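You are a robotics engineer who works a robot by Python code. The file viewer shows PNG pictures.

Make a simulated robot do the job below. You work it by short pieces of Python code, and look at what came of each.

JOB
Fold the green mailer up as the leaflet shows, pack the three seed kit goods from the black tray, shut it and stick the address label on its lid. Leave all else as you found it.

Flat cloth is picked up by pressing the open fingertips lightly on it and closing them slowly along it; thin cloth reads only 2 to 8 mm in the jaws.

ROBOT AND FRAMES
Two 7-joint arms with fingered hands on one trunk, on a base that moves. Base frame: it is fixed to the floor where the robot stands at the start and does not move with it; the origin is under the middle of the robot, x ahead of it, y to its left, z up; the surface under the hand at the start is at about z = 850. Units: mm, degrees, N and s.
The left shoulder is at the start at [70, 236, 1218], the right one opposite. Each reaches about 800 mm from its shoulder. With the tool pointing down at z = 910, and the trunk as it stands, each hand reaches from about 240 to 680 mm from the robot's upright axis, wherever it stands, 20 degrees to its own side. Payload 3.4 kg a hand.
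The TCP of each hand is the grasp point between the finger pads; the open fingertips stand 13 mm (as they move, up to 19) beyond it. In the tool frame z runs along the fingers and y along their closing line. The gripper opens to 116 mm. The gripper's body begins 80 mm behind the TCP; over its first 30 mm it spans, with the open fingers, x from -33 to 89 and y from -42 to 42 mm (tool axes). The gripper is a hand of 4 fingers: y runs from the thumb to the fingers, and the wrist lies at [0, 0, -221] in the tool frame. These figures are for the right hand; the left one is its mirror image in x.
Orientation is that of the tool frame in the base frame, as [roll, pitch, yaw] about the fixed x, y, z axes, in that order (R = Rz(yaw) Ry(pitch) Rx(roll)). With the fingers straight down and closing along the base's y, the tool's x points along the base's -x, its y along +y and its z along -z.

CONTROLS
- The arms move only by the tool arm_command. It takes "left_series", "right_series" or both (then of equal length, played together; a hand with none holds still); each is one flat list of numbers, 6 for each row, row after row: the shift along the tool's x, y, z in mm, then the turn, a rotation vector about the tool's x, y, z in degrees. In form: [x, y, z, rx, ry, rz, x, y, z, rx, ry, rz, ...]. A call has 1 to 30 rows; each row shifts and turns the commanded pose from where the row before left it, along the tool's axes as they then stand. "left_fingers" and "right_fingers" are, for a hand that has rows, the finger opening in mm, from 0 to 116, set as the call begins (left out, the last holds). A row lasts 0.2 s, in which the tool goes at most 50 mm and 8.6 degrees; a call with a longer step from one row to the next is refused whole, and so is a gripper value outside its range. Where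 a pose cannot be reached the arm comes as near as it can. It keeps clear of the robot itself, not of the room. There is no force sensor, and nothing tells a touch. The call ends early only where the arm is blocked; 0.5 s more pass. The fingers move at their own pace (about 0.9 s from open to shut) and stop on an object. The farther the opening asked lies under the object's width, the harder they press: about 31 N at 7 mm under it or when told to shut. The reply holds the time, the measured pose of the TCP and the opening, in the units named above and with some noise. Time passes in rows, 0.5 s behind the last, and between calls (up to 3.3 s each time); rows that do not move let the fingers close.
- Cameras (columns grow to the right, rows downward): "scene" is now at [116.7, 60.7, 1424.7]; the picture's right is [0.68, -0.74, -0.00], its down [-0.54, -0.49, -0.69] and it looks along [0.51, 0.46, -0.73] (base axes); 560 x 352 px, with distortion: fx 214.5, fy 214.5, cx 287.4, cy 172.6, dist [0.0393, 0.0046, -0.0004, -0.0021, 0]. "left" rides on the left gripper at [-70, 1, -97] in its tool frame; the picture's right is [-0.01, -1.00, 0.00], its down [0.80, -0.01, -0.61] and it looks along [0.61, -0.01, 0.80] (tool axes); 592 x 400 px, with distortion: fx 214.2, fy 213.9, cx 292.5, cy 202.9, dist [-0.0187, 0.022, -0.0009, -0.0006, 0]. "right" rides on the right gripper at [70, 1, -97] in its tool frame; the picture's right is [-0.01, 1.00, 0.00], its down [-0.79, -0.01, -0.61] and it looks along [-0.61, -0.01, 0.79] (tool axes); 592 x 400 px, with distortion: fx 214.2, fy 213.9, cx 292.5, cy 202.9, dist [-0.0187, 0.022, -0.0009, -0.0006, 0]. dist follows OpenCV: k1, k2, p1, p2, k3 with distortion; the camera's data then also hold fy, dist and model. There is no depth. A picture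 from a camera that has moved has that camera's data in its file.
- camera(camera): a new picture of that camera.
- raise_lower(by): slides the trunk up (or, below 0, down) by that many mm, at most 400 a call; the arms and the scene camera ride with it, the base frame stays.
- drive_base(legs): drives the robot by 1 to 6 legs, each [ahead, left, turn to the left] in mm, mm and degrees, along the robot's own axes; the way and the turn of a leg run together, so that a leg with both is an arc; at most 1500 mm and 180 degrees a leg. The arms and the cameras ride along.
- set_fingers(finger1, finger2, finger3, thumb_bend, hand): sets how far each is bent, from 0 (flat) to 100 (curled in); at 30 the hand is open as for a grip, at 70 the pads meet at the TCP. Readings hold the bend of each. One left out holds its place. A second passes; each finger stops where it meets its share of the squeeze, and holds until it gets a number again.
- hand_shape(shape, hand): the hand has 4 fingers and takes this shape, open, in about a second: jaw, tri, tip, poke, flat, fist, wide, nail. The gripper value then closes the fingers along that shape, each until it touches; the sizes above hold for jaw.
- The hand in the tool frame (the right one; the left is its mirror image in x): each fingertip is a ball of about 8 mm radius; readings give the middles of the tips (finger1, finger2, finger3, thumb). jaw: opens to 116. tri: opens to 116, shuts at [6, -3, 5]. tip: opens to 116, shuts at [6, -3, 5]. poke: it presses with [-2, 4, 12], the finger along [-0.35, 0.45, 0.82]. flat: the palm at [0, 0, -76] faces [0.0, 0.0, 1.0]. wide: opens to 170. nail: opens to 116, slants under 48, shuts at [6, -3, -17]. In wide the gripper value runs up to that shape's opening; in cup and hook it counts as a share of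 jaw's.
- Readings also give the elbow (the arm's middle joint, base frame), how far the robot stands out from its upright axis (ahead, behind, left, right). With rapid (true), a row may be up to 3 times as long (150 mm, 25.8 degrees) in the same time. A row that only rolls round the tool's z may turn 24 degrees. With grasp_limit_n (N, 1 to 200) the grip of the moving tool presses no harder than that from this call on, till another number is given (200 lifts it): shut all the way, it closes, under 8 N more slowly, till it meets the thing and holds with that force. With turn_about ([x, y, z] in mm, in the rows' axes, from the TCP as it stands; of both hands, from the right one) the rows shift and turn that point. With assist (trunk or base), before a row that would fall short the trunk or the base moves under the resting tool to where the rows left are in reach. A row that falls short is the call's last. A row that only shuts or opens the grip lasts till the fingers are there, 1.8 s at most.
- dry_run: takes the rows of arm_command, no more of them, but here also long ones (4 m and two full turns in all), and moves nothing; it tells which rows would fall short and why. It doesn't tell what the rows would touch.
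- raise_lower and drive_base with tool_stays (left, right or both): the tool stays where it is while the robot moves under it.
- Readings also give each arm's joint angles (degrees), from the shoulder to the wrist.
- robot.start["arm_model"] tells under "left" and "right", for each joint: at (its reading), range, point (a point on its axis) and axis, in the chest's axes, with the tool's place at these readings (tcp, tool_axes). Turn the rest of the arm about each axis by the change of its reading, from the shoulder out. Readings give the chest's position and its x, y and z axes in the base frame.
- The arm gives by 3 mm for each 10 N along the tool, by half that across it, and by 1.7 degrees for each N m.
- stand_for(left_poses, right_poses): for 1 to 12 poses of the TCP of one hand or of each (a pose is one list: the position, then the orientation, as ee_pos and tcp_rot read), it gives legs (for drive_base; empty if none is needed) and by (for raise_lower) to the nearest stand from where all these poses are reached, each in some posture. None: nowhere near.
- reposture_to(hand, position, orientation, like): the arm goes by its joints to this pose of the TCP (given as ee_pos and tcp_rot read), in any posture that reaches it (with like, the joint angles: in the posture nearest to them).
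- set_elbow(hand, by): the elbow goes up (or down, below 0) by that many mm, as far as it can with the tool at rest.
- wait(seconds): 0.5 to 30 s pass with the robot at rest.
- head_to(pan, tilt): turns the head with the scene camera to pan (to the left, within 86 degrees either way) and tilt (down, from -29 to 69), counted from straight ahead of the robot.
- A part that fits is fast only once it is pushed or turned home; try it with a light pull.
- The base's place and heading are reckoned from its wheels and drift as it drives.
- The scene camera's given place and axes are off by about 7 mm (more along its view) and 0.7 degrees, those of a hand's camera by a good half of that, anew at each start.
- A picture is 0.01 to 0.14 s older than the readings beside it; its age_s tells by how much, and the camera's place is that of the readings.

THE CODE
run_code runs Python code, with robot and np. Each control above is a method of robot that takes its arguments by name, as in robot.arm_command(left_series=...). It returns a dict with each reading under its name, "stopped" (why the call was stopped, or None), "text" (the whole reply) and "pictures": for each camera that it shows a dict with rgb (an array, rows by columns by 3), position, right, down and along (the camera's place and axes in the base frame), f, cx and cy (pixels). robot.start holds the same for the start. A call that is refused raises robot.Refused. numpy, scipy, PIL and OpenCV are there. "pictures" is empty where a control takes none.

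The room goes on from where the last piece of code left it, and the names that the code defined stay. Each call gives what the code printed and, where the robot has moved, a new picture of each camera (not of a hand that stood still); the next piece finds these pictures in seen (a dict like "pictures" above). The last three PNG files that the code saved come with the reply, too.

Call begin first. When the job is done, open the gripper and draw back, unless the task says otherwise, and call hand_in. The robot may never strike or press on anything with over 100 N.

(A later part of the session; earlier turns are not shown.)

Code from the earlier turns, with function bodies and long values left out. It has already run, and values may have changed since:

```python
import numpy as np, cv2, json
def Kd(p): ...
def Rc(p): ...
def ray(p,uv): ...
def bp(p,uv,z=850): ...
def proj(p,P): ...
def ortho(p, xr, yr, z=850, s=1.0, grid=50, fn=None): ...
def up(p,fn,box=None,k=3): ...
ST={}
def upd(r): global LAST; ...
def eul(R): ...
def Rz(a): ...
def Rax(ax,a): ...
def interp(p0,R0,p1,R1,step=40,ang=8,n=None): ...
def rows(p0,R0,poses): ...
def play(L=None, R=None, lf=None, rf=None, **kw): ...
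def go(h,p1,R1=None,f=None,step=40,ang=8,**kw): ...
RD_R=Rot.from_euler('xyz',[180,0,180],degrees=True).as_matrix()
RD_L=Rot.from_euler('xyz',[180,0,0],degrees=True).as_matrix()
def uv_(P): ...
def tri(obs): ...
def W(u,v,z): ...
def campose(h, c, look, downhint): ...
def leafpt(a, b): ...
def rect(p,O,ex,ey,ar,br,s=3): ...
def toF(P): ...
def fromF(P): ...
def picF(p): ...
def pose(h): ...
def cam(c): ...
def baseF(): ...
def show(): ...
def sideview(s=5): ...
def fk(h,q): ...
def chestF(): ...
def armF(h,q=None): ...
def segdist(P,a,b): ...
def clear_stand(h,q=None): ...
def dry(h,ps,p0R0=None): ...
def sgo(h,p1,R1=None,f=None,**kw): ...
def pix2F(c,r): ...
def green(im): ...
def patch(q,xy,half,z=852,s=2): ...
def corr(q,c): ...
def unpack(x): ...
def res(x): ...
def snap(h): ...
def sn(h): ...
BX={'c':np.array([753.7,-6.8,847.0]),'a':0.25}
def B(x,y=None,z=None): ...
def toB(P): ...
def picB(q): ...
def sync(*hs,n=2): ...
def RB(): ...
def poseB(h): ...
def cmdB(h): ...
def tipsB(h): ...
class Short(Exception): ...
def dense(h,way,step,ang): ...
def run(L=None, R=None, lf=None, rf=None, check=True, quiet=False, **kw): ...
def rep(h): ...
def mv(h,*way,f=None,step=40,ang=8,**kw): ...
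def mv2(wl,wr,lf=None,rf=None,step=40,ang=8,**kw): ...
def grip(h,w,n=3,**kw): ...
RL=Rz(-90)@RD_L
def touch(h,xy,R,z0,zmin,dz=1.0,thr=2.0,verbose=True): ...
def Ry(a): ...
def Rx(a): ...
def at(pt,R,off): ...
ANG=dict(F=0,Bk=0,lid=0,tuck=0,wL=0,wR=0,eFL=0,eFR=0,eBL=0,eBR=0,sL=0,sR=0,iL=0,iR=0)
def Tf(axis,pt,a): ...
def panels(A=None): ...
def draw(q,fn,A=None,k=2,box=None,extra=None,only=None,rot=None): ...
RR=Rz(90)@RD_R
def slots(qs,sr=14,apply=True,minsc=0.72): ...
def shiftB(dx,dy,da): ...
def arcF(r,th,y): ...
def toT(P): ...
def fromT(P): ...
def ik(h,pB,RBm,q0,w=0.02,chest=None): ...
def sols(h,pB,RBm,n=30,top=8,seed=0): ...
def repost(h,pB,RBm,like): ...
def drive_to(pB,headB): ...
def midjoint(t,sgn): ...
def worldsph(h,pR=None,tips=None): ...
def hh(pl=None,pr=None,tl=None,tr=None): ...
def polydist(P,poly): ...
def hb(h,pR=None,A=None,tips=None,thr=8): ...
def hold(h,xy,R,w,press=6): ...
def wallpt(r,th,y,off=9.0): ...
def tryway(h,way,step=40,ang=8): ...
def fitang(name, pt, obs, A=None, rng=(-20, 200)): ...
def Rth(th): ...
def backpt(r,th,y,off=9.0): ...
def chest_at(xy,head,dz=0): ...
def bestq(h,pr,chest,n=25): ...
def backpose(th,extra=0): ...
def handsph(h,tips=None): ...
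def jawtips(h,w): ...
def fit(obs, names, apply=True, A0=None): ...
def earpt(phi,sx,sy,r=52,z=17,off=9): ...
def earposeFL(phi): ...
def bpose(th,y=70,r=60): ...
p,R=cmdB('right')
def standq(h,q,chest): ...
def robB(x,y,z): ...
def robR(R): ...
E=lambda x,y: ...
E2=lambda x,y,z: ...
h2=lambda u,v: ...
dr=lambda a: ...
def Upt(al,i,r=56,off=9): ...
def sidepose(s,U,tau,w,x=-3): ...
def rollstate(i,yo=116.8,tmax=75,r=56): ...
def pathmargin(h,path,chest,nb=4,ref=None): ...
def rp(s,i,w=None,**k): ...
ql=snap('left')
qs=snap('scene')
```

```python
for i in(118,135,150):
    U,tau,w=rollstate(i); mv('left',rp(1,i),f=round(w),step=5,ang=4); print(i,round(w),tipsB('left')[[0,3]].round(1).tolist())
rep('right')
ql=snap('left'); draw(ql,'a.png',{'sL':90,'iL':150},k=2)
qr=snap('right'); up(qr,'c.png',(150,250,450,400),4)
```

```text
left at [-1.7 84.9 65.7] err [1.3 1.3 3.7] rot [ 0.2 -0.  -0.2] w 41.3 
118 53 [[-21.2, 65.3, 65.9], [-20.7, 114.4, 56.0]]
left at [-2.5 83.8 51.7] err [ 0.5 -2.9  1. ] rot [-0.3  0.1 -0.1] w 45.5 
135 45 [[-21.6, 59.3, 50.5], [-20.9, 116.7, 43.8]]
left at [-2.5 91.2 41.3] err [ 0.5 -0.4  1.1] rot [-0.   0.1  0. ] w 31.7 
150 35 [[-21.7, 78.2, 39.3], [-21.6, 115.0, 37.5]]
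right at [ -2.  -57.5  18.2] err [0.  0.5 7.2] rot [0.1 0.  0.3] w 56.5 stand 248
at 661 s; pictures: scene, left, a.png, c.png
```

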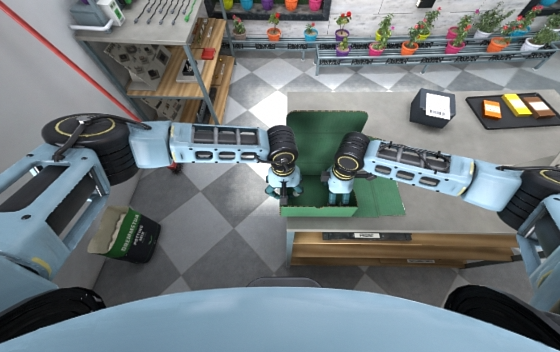

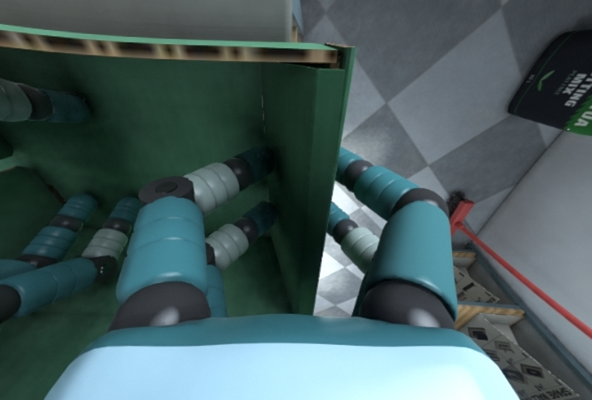

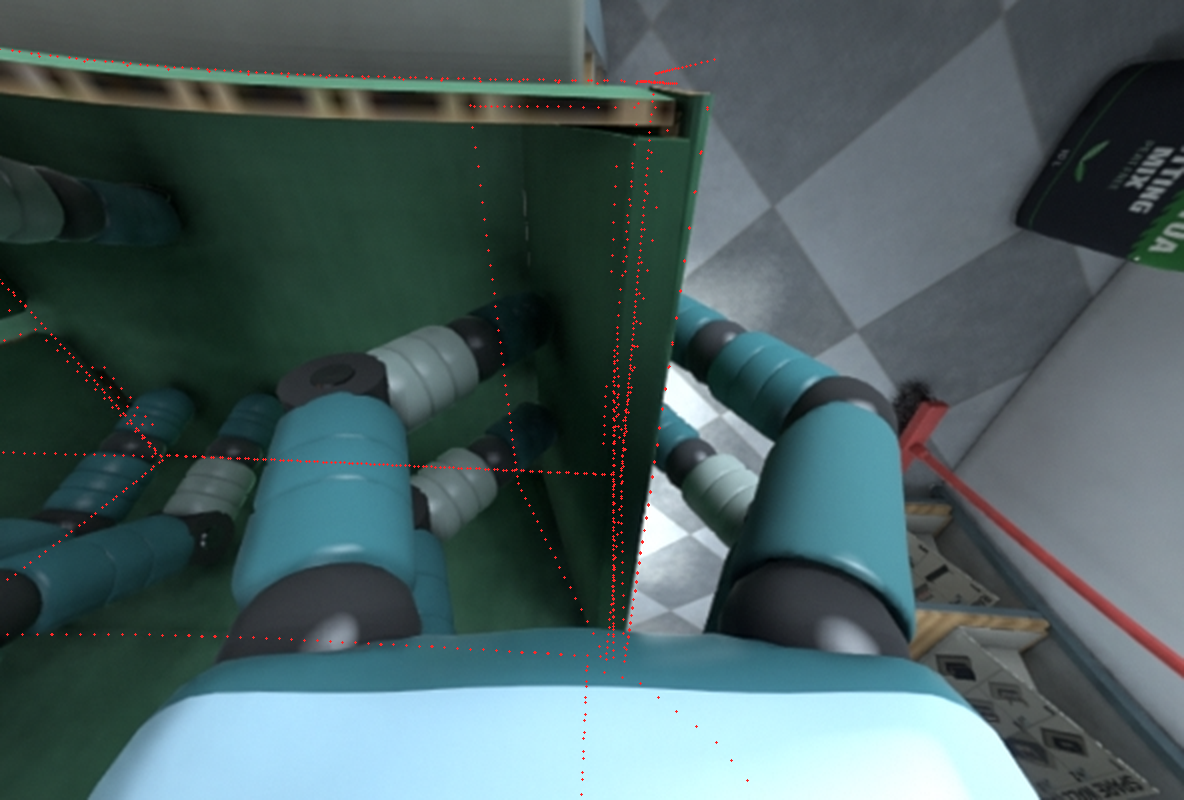

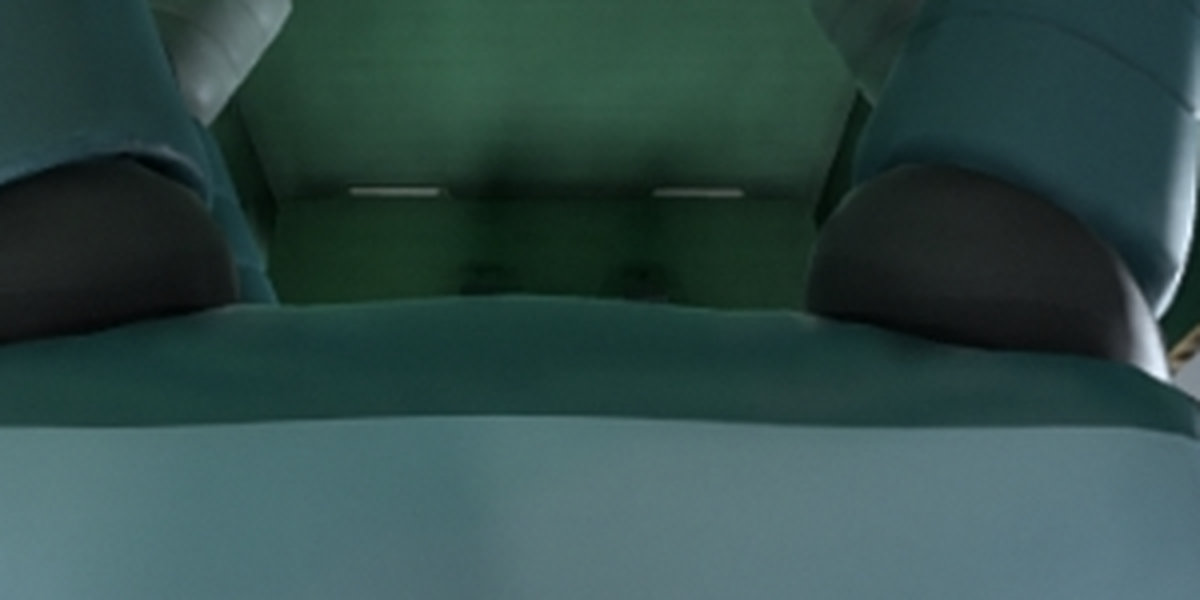

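```python
mv('left',([-2,97,30],RD_L),([-2,98,26],RD_L),f=20,step=5,ang=4); print(tipsB('left').round(1).tolist())
qr=snap('right'); up(qr,'a.png',(150,250,450,400),4)
mv('left',([-2,101,25],RD_L),([-2,103.5,24],RD_L),([-2,103.5,24],RD_L),([-2,103.5,24],RD_L),f=0,step=3,ang=4); print(tipsB('left').round(1).tolist())
rep('right')
ql=snap('left'); draw(ql,'b.png',{'sL':90,'iL':180},k=2)
qr=snap('right'); up(qr,'c.png',(150,250,450,400),4)
```

```text
left at [-1.4 93.1 38.5] err [ 0.6 -4.9 12.5] rot [-0.4 -0.4  0.1] w 31.1 
[[-20.0, 81.0, 38.0], [17.6, 81.0, 37.6], [16.7, 114.0, 36.0], [-20.0, 113.5, 34.9]]
left at [-2.3 99.9 33.7] err [-0.3 -3.6  9.7] rot [ 0.  -0.4  0.2] w 26.4 
[[-21.1, 94.8, 35.6], [16.8, 94.1, 35.7], [16.2, 113.9, 33.6], [-21.1, 113.8, 34.2]]
right at [ -2.3 -57.2  18.9] err [-0.3  0.8  7.9] rot [ 0.1 -0.  -0.1] w 56.2 stand 248
at 664 s; pictures: scene, left, a.png, b.png, c.png
```

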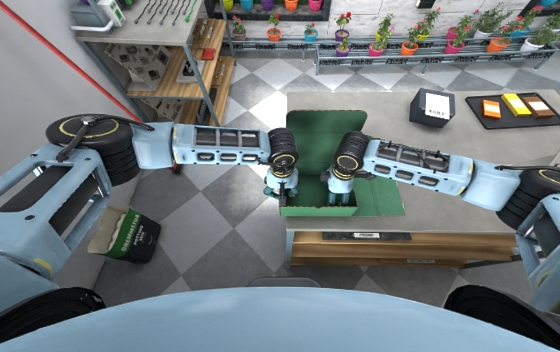

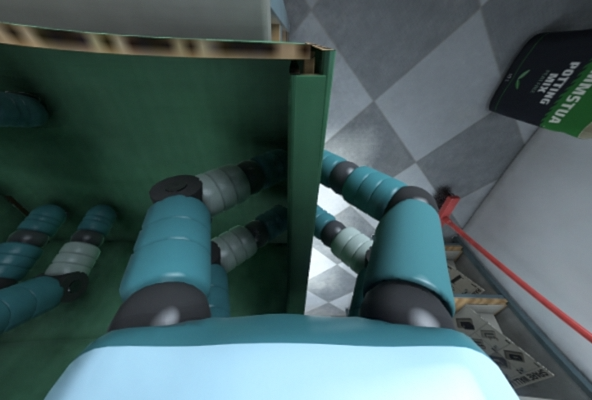

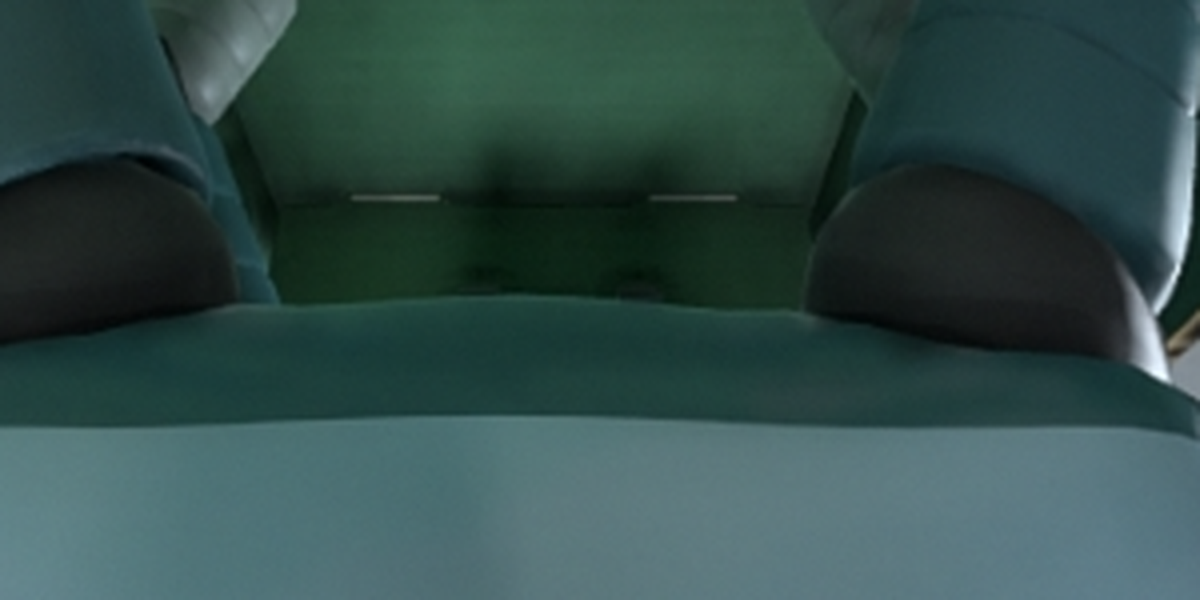

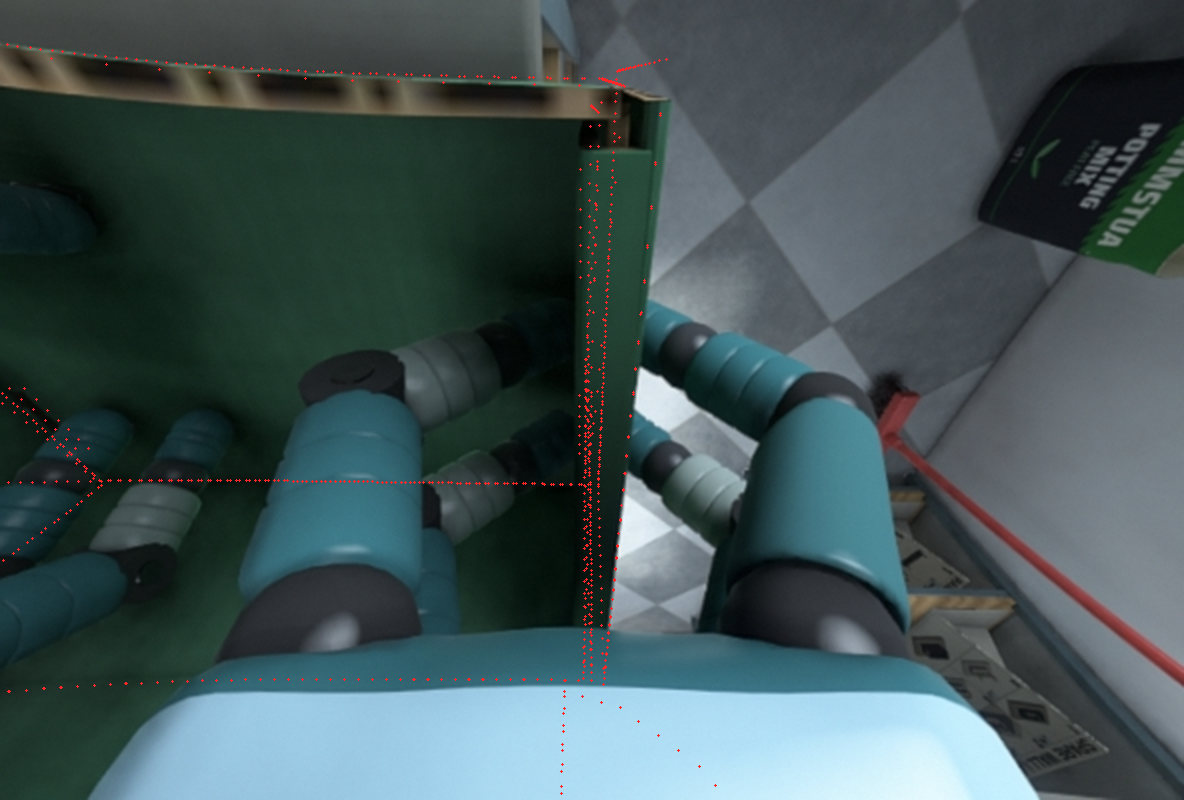

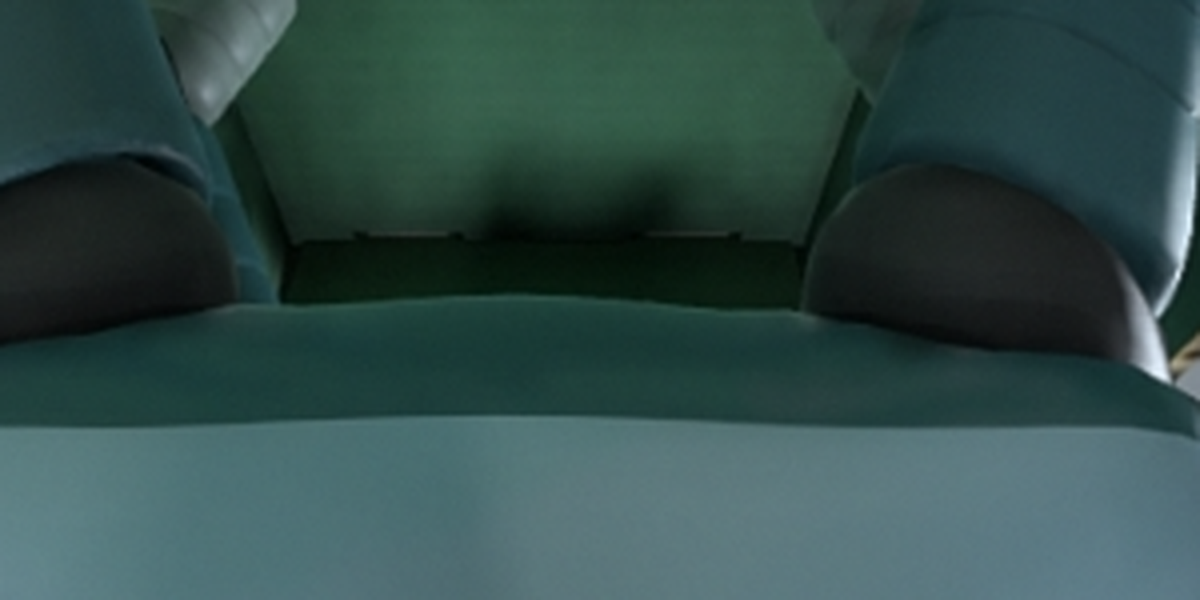

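```python
mv('left',([-2,102,32],RD_L),step=3); print(tipsB('left').round(1).tolist())
grip('left',40,n=4); print(tipsB('left').round(1).tolist())
mv('left',([-4,102,125],RD_L),step=20)
ql=snap('left'); draw(ql,'b.png',{'sL':90,'iL':180},k=2)
qr=snap('right'); up(qr,'c.png',(150,250,450,400),4)
```

```text
left at [-1.8 99.4 34.4] err [ 0.2 -2.6  2.4] rot [ 0.2 -0.1  0.2] w 25.1 
[[-20.7, 94.4, 36.1], [17.2, 95.1, 35.5], [16.7, 113.4, 34.3], [-20.5, 113.7, 34.2]]
left at [ -1.9 100.4  32.9] err [ 0.1 -1.6  0.9] rot [ 0.  -0.2  0. ] w 41.2 
[[-20.5, 72.3, 28.9], [17.7, 72.9, 28.9], [16.7, 128.8, 26.8], [-20.5, 128.1, 28.6]]
left at [ -3.1  99.6 125.4] err [ 0.9 -2.4  0.4] rot [ 0.  -0.2  0.1] w 41.3
at 670 s; pictures: scene, left, b.png, c.png
```

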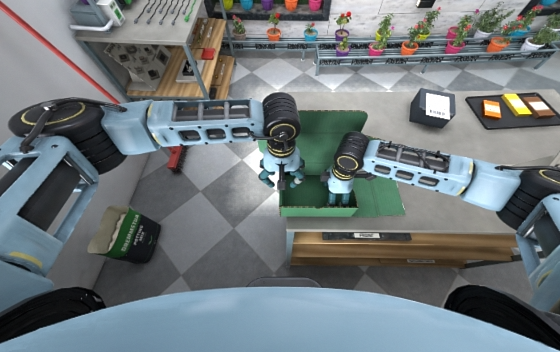

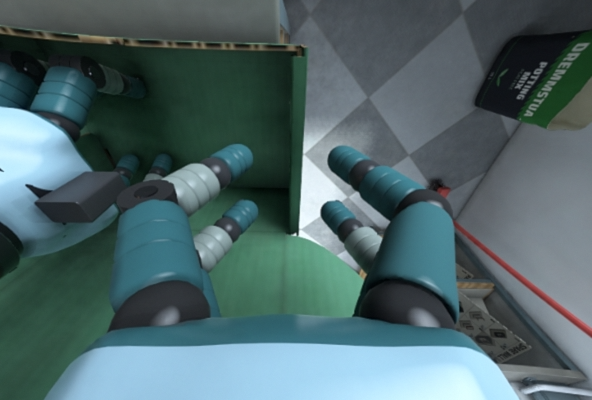

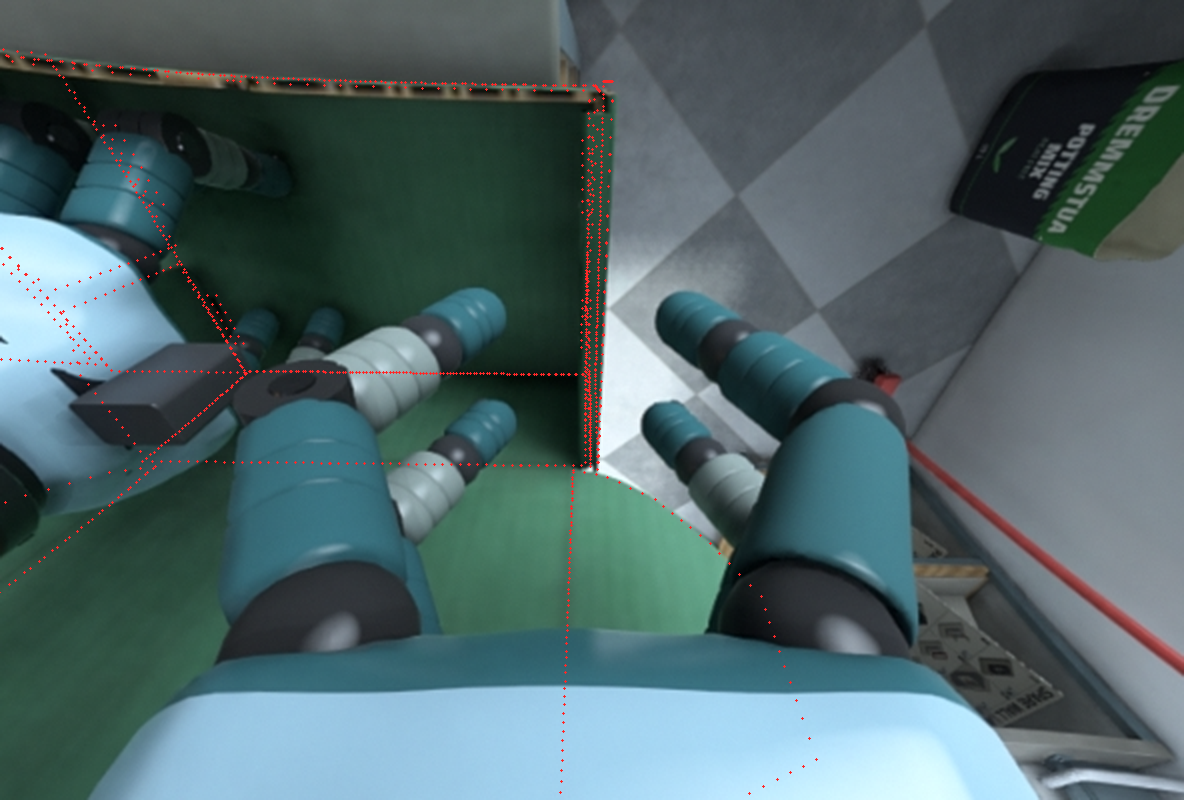

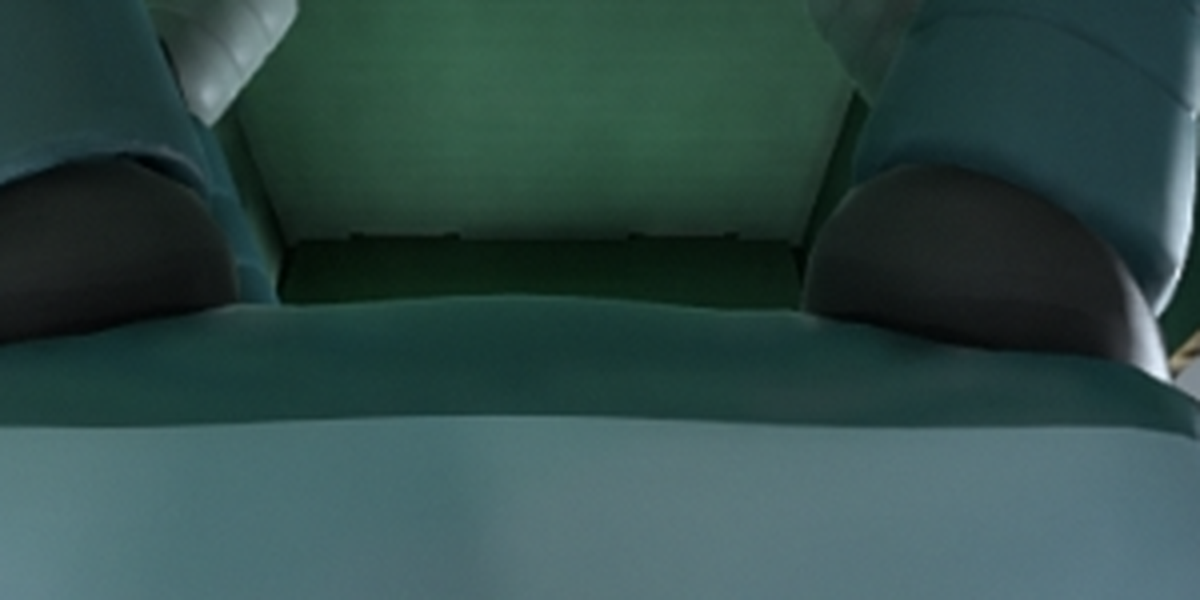

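```python
ANG.update(sL=90,iL=180,eFL=90,eBL=90)
mv('left',([-2,104.3,45],RD_L),step=25)
grip('left',0,n=5,grasp_limit_n=14); print(tipsB('left').round(1).tolist())
mv('right',([-2,-58,30],RR),step=8); mv('right',([-4,-58,130],RR),([-60,-150,200],RR),([-170,-230,210],RD_R))
def boxmove(h,dx,dy,da,n=10,dz=0,**kw):
    p,R=cmdB(h); way=[]
    for t in np.linspace(0,1,n+1)[1:]:
        way.append((Rz(da*t)@p+[dx*t,dy*t,dz],Rz(da*t)@R))
    mv(h,*way,**kw)
p,R=cmdB('left'); print(tryway('left',[(Rz(-32)@p+[-30,-35,0],Rz(-32)@R)]))
```

```text
left at [ -2.9 102.9  45.6] err [-0.9 -1.4  0.6] rot [ 0.  -0.1  0. ] w 41.3 
left at [ -2.9 102.8  45.1] err [-0.9 -1.5  0.1] rot [-0.1 -0.2  0.1] w 9.1 
[[-21.5, 95.1, 41.1], [16.2, 94.6, 40.9], [15.7, 114.6, 41.5], [-22.5, 114.2, 40.7]]
right at [ -2.8 -59.   29. ] err [-0.8 -1.  -1. ] rot [0.2 0.  0. ] w 56.8 stand 244
Traceback (most recent call last):
  File "code115", line 4, in <module>
    mv('right',([-2,-58,30],RR),step=8); mv('right',([-4,-58,130],RR),([-60,-150,200],RR),([-170,-230,210],RD_R))
                                         ~~^^^^^^^^^^^^^^^^^^^^^^^^^^^^^^^^^^^^^^^^^^^^^^^^^^^^^^^^^^^^^^^^^^^^^^
  File "code27", line 54, in mv
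    return run(L=ps,lf=f,**kw) if h=='left' else run(R=ps,rf=f,**kw)
                                                 ~~~^^^^^^^^^^^^^^^^
  File "code27", line 36, in run
    if 'every row is in reach' not in t: raise Short('dry: '+t[:600])
                                         ^^^^^^^^^^^^^^^^^^^^^^^^^^^^
Short: dry: right hand would fall short: row 12, 13, 14, 15, 16, 18 (row 12: joint 4 at its end (1 is at the shoulder); short by 5.0 mm and 2.0 degrees; the last pose is in reach with the trunk moved by -150.0 mm; with assist the robot looks for a place from which the rows are in reach)
right fingertips at the last pose, as now bent (base frame): [[997.0, 424.0, 1050.0], [960.0, 417.0, 1051.0], [945.0, 488.0, 1051.0], [982.0, 497.0, 1050.0]]
at 675 s; pictures: scene, right, left
```

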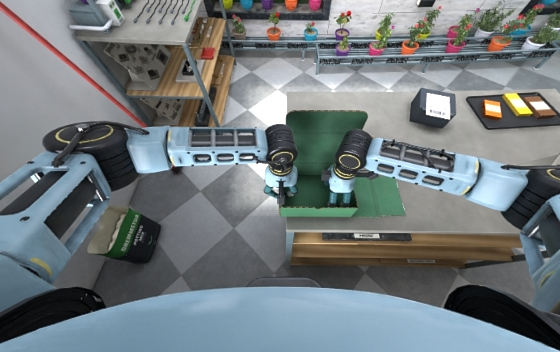

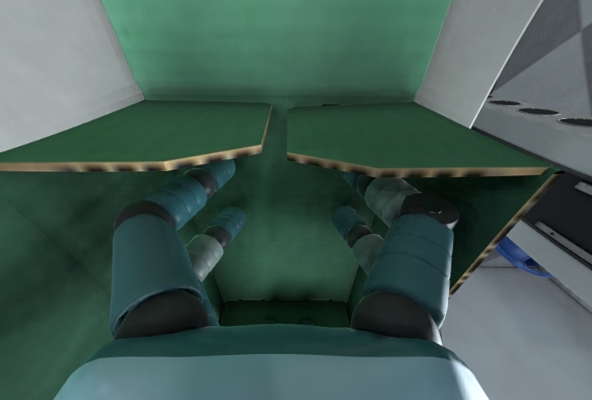

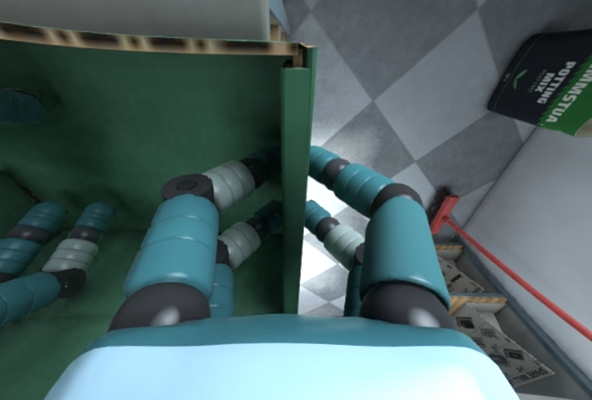

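```python
mv('right',([-4,-58,120],RR))
way=[([-30,-150,125],Rz(60)@RD_R),([-80,-240,125],Rz(20)@RD_R),([-170,-320,120],Rz(-10)@Rx(15)@RD_R)]
print(tryway('right',way))
for w_ in way: print(hb('right',(np.array(w_[0],float),w_[1]),thr=30))
mv('right',*way)
p,R=cmdB('left'); print(tryway('left',[(Rz(-32)@p+[-30,-35,0],Rz(-32)@R)]))
```

```text
right at [ -3.5 -58.2 119.2] err [ 0.5 -0.2 -0.8] rot [ 0.3 -0.1  0. ] w 57.0 stand 241
every row is in reach



right at [-170.8 -320.3  117.1] err [-0.8 -0.3 -2.9] rot [ 0.3 -0.1 -0.3] w 57.0 stand 211
every row is in reach
at 680 s; pictures: scene, right
```

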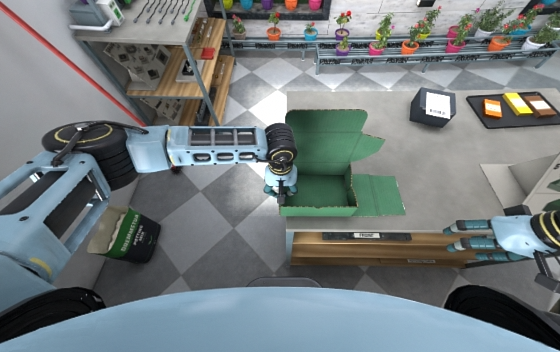

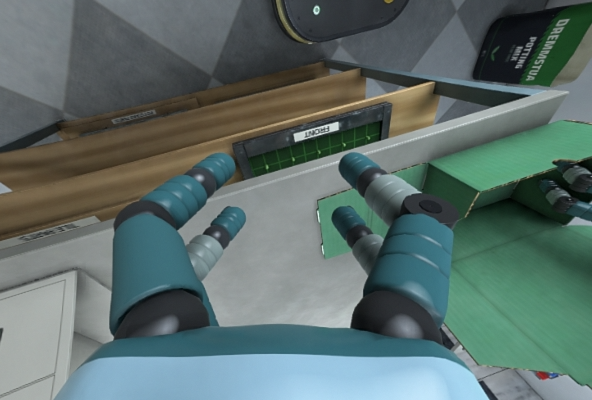

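```python
mv('left',(cmdB('left')[0]+[0,0,3],None),quiet=True)
boxmove('left',-30,-35,-32,n=12)
mv('left',(cmdB('left')[0]+[0,0,-3],None))
shiftB(-30,-35,-32)
rep('left')
qs=snap('scene'); draw(qs,'a.png',k=5,box=(200,80,420,260))
qr=snap('right'); draw(qr,'b.png',k=2)
```

```text
Traceback (most recent call last):
  File "code117", line 2, in <module>
    boxmove('left',-30,-35,-32,n=12)
    ^^^^^^^
NameError: name 'boxmove' is not defined
at 681 s; pictures: scene, left
```

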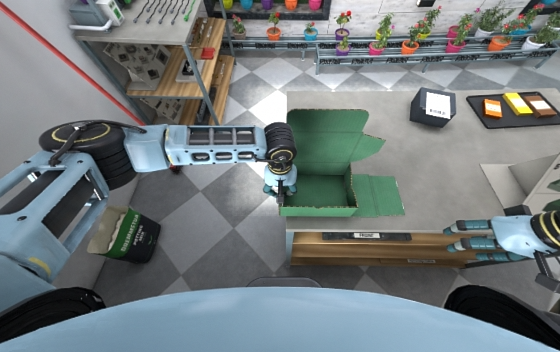

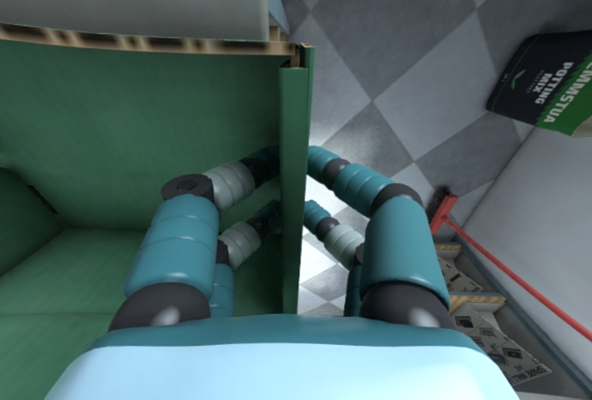

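```python
def boxmove(h,dx,dy,da,n=10,dz=0,**kw):
    p,R=cmdB(h); way=[]
    for t in np.linspace(0,1,n+1)[1:]:
        way.append((Rz(da*t)@p+[dx*t,dy*t,dz],Rz(da*t)@R))
    mv(h,*way,**kw)
boxmove('left',-30,-35,-32,n=12)
mv('left',(cmdB('left')[0]+[0,0,-3],None))
shiftB(-30,-35,-32)
rep('left')
qs=snap('scene'); draw(qs,'a.png',k=5,box=(200,80,420,260))
qr=snap('right'); draw(qr,'b.png',k=2)
```

```text
left at [23.9 52.6 48.9] err [ 0.3 -1.9  0.9] rot [-0.3  0.2 -0.3] w 7.6 
left at [24.3 52.2 45.4] err [ 0.7 -2.3  0.4] rot [-0.3  0.1 -0.3] w 7.6 
box {'c': array([636.7, 160.6, 847. ]), 'a': np.float64(-46.532803001746196)}
left at [ -0.1 102.7  45.4] err [ 1.9 -1.6  0.4] rot [-0.3 -0.1 -0.3] w 7.6
at 685 s; pictures: scene, left, a.png, b.png
```

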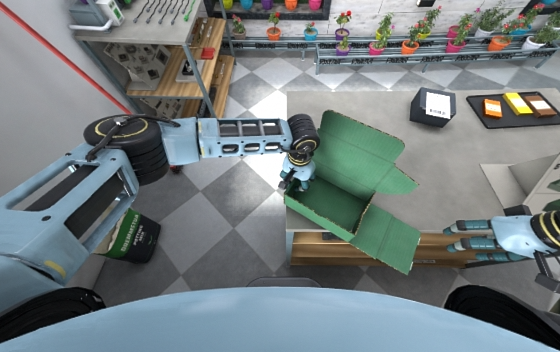

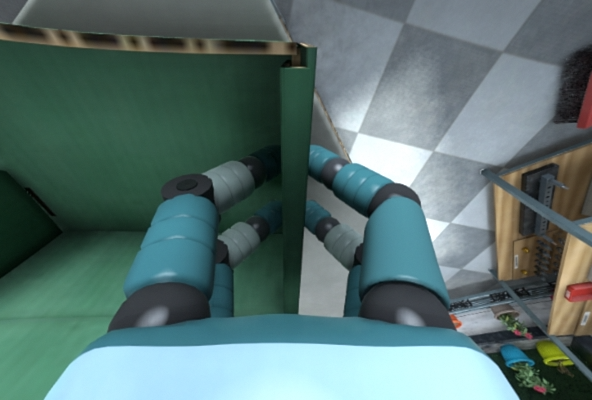

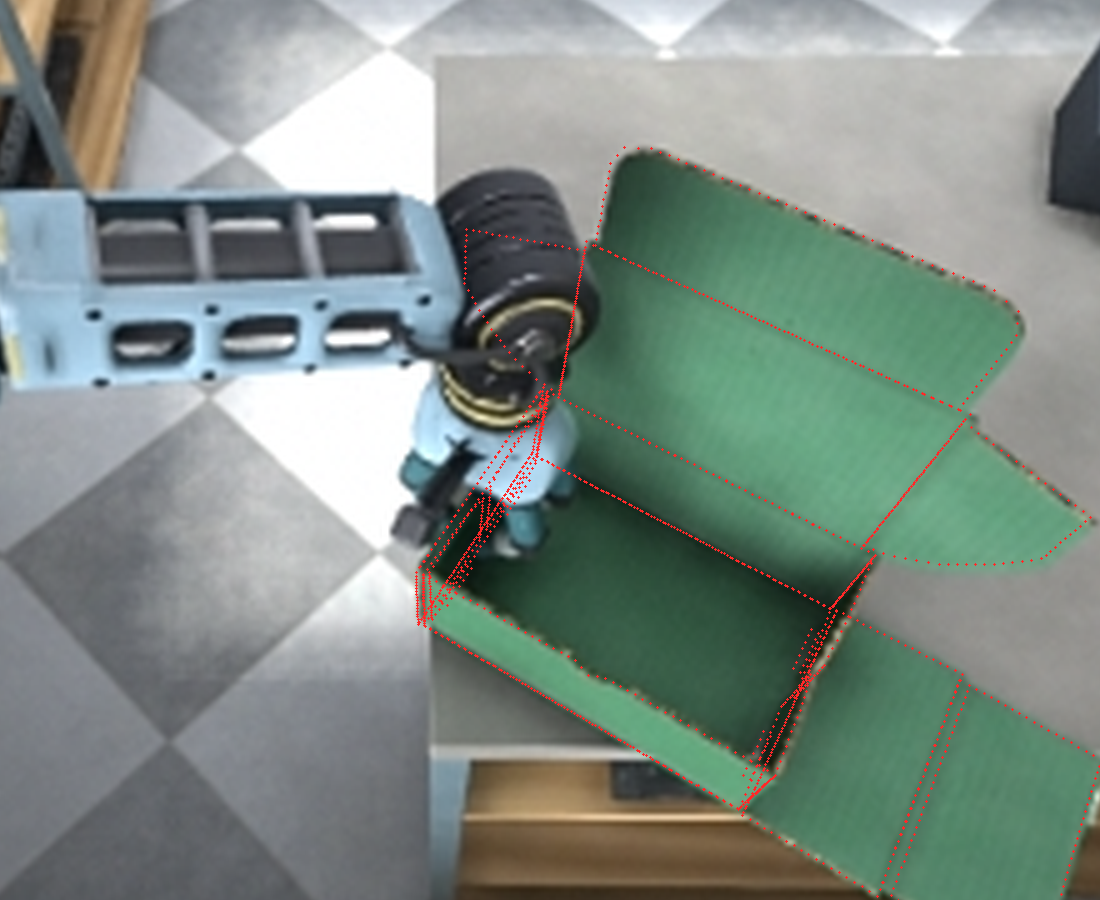

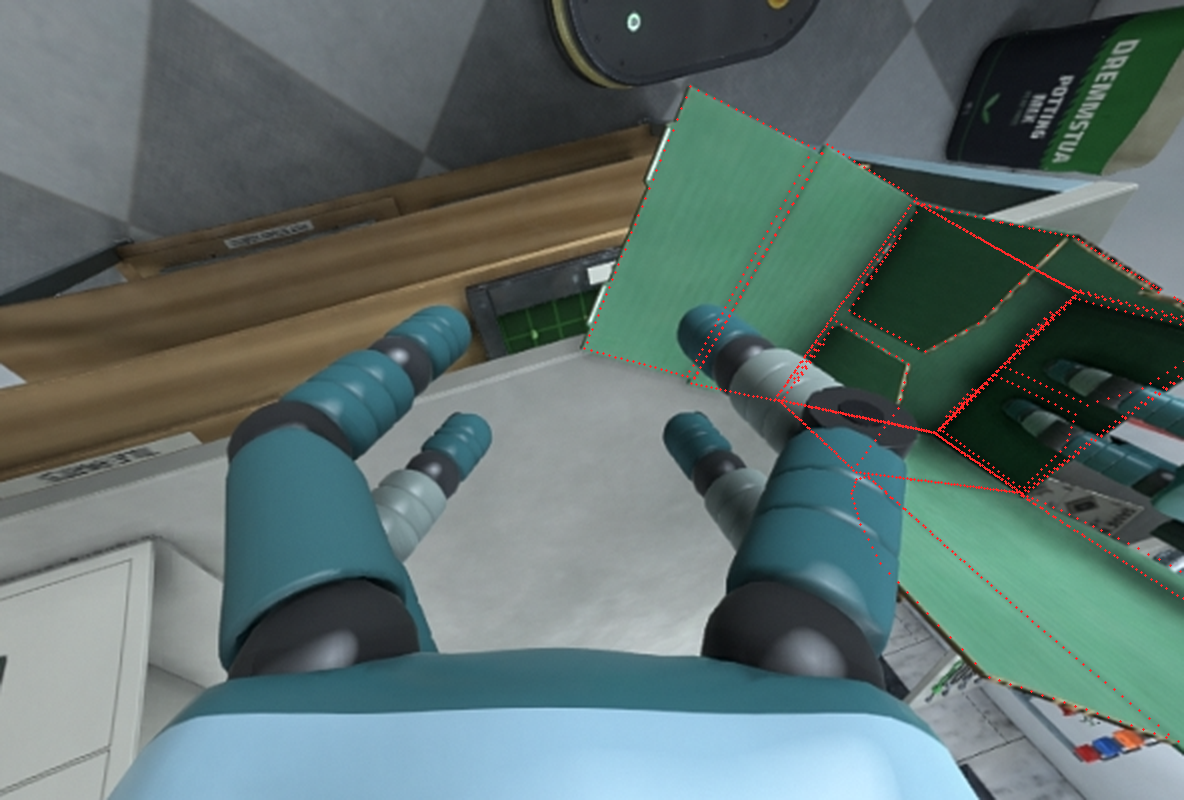

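```python
grip('left',40,n=4)
mv('left',([-4,104,130],RD_L),step=25)
b,hd=baseF(); print(toB([*b,847]),hd-BX['a'], toT(B(-402,-96,0)))
way=[([-60,200,150],RD_L),(robB(362,260,150),robR(RL))]
print(way[1][0],tryway('left',way))
mv('left',*way,f=56)
PATHR=[sidepose(-1,np.array([290,-24]),75,24)]+[sidepose(-1,Upt(a,0),75,24) for a in(0,30)]+[sidepose(-1,Upt(a,0),75,66) for a in(60,90)]+[rp(-1,i) for i in(45,90,135,180)]
ch=chest_at((-402,-96),0,0)
m,Q=pathmargin('right',PATHR,ch); print(m,[standq('right',q_,ch) for q_ in Q]); print(np.round(Q[0]),ST['right_joint angles'])
m,Q=pathmargin('left',[(np.array([-1,58,140.]),RL),(np.array([-1,58,12.]),RL)],ch); print(m,np.round(Q[0]),ST['left_joint angles'])
```

```text
left at [ -0.1 102.7  45. ] err [ 1.9 -1.6  0. ] rot [-0.3 -0.1 -0.3] w 39.8 
left at [ -3.3 102.8 130.2] err [ 0.7 -1.2  0.2] rot [ 0.2 -0.1 -0.2] w 39.8 
[-386.3  -84.9    0. ] 31.83280300174618 [-312.4    8.4    0. ]
[-215.8  326.9  150. ] every row is in reach
left at [-215.   325.6  149.7] err [ 0.8 -1.3 -0.3] rot [-0.3  0.1 -0. ] w 56.0 
24.521566800772405 [182, 177, 196, 211, 234, 273, 336, 352, 350]
[  20.   32.  -33.   41.  122.  -86. -127.] [56.7, 122.6, -89.9, 129.5, 103.6, -53.7, -82.0]
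24.736245290011027 [  70.   49.  -81.  117. -104.   90.   67.] [79.9, 74.6, -91.4, 129.8, -99.0, 83.1, 55.7]
at 691 s; pictures: scene, left
```

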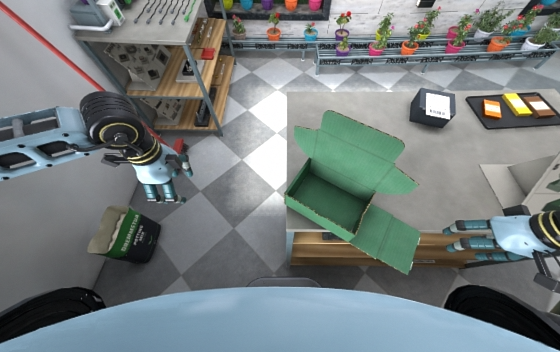

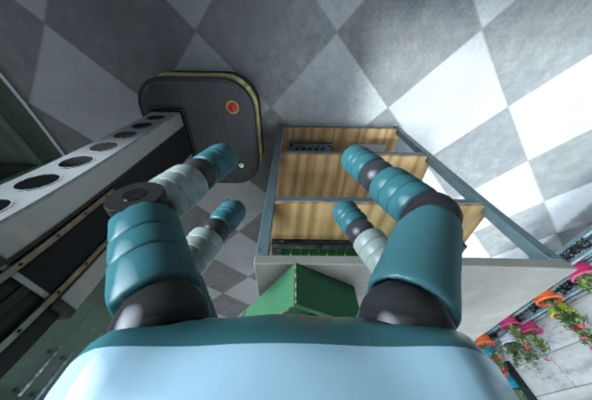

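```python
drive_to([-402,-96],0)
rep('left');rep('right')
mv('left',([-25,66,165],RL))
ql=snap('left');qr=snap('right');qs=snap('scene')
draw(qr,'a.png',k=2);draw(ql,'b.png',k=2);draw(qs,'c.png',k=5,box=(150,80,370,230))
```

```text
base in B [-403.6  -93.1] -0.46719699825380445
left at [-38.2 160.7 150.7] err [ 0. -0.  0.] rot [-0. -0. -0.] w 56.0 
right at [-173.3 -513.8  117. ] err [ 0.  0. -0.] rot [-0. -0.  0.] w 57.0 stand 402
left at [-26.3  65.3 165.7] err [-1.3 -0.7  0.7] rot [ 0.   0.1 -0.4] w 56.0
at 696 s; pictures: scene, right, left, a.png, b.png, c.png
```

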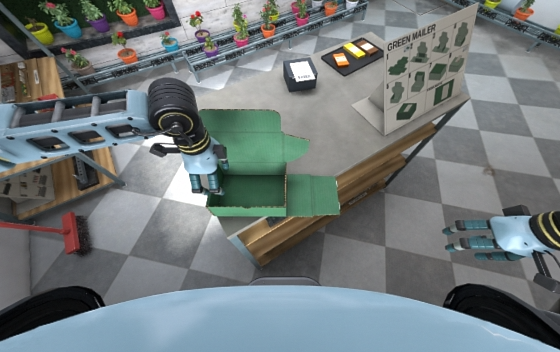

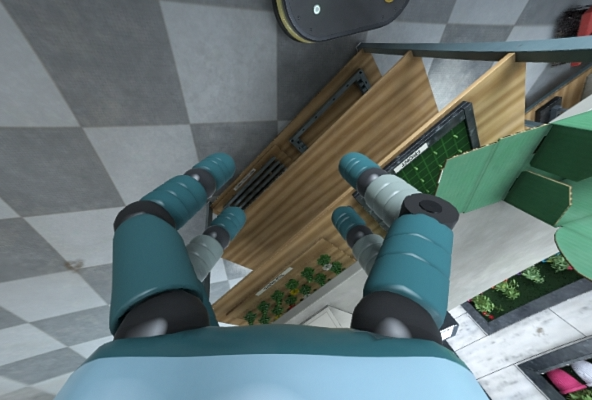

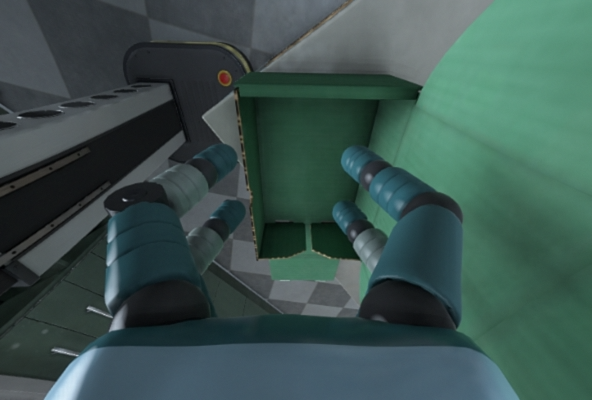

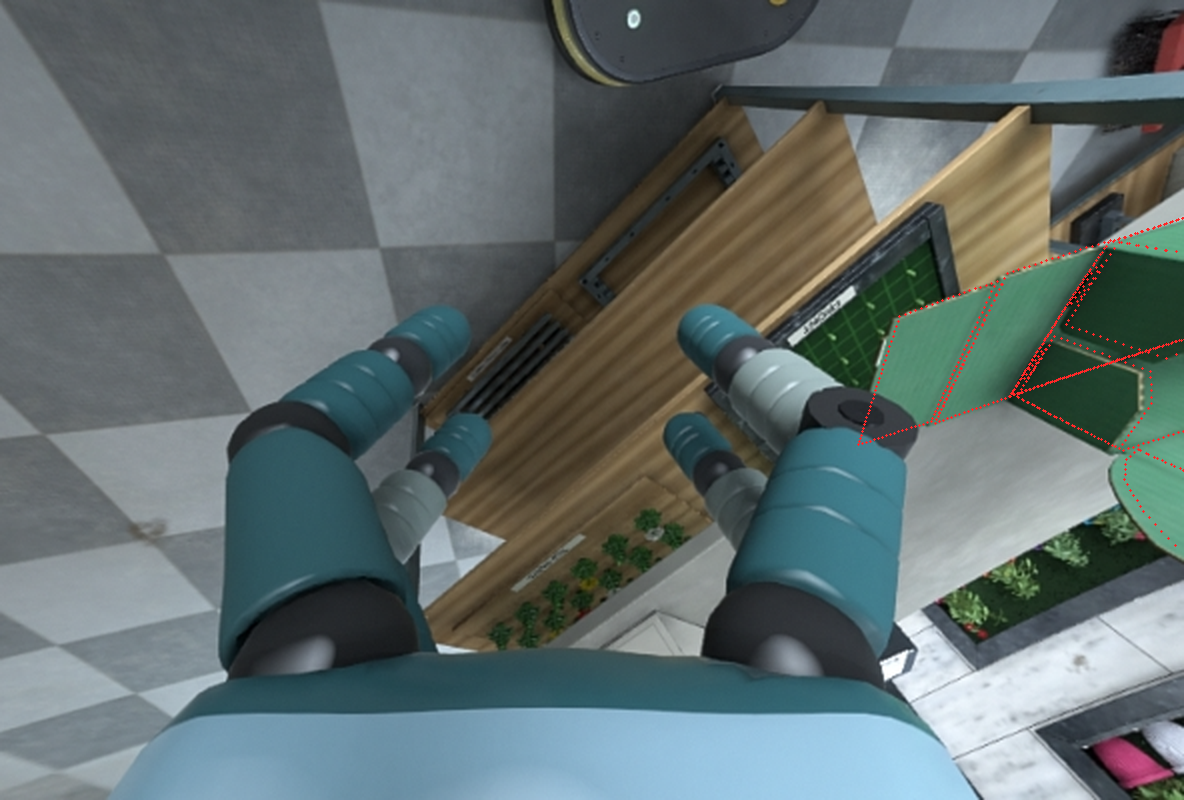

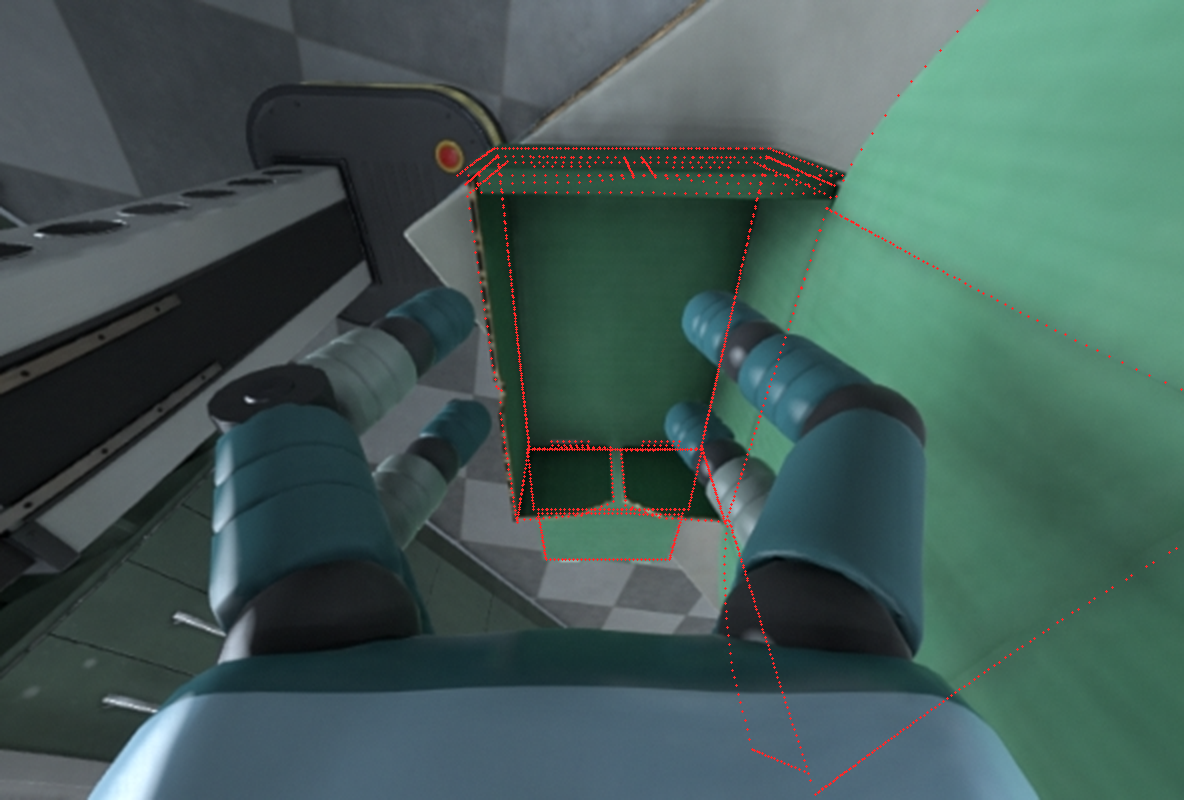

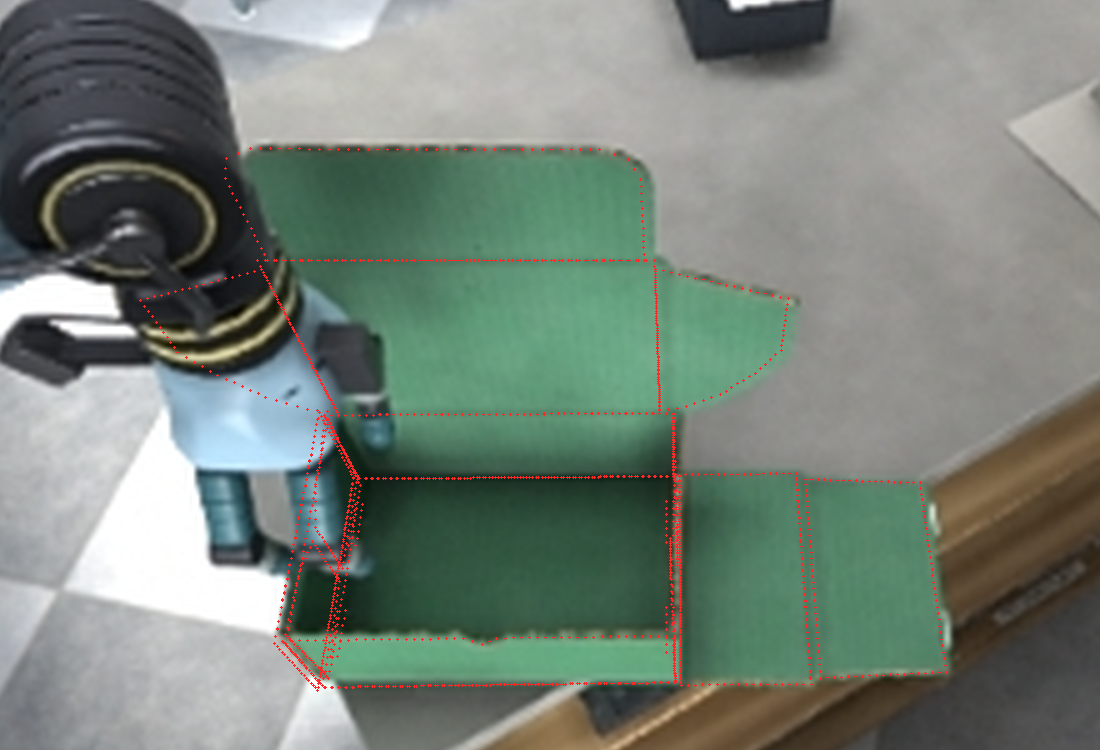

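```python
shiftB(0.7,-1,0)
mv('left',([-2,56,140],RL),([-2,56,40],RL)); sync('left')
mv('left',([-2,56,24],RL),([-2,56,11],RL),step=8)
Pa=sidepose(-1,np.array([292,40]),70,24); Pb=sidepose(-1,np.array([290,-24]),75,24); Pc=sidepose(-1,np.array([247,-24]),75,24)
for P in(Pa,Pb,Pc): print(P[0],hb('right',P,None,jawtips('right',24),thr=30))
mv('right',([-40,-360,120],Rx(45)@RD_R),Pa,f=24)
qr=snap('right'); draw(qr,'b.png',k=2); print(ST['right_joint angles'])
```

```text
box {'c': array([636.4, 159.4, 847. ]), 'a': np.float64(-46.532803001746196)}
left at [-2.  55.  41.6] err [-0.  -1.   1.6] rot [0.1 0.1 0. ] w 55.8 
left at [-2.3 56.5 17.7] err [-0.3  0.5  6.7] rot [0.1 0.  0. ] w 56.1 
[  -3.  -303.5   22.9] iR:27(2)
[  -3. -300.  -42.] iR:25(21)
[  -3. -257.  -42.] iR:-7(21) table:28(1)
right at [  -3.2 -303.3   25.3] err [-0.2  0.2  2.4] rot [-0.2 -0.3  0.2] w 23.2 stand 191
[40.1, 58.2, -82.0, 71.4, 158.8, -64.7, -126.9]
at 703 s; pictures: scene, right, left, b.png
```

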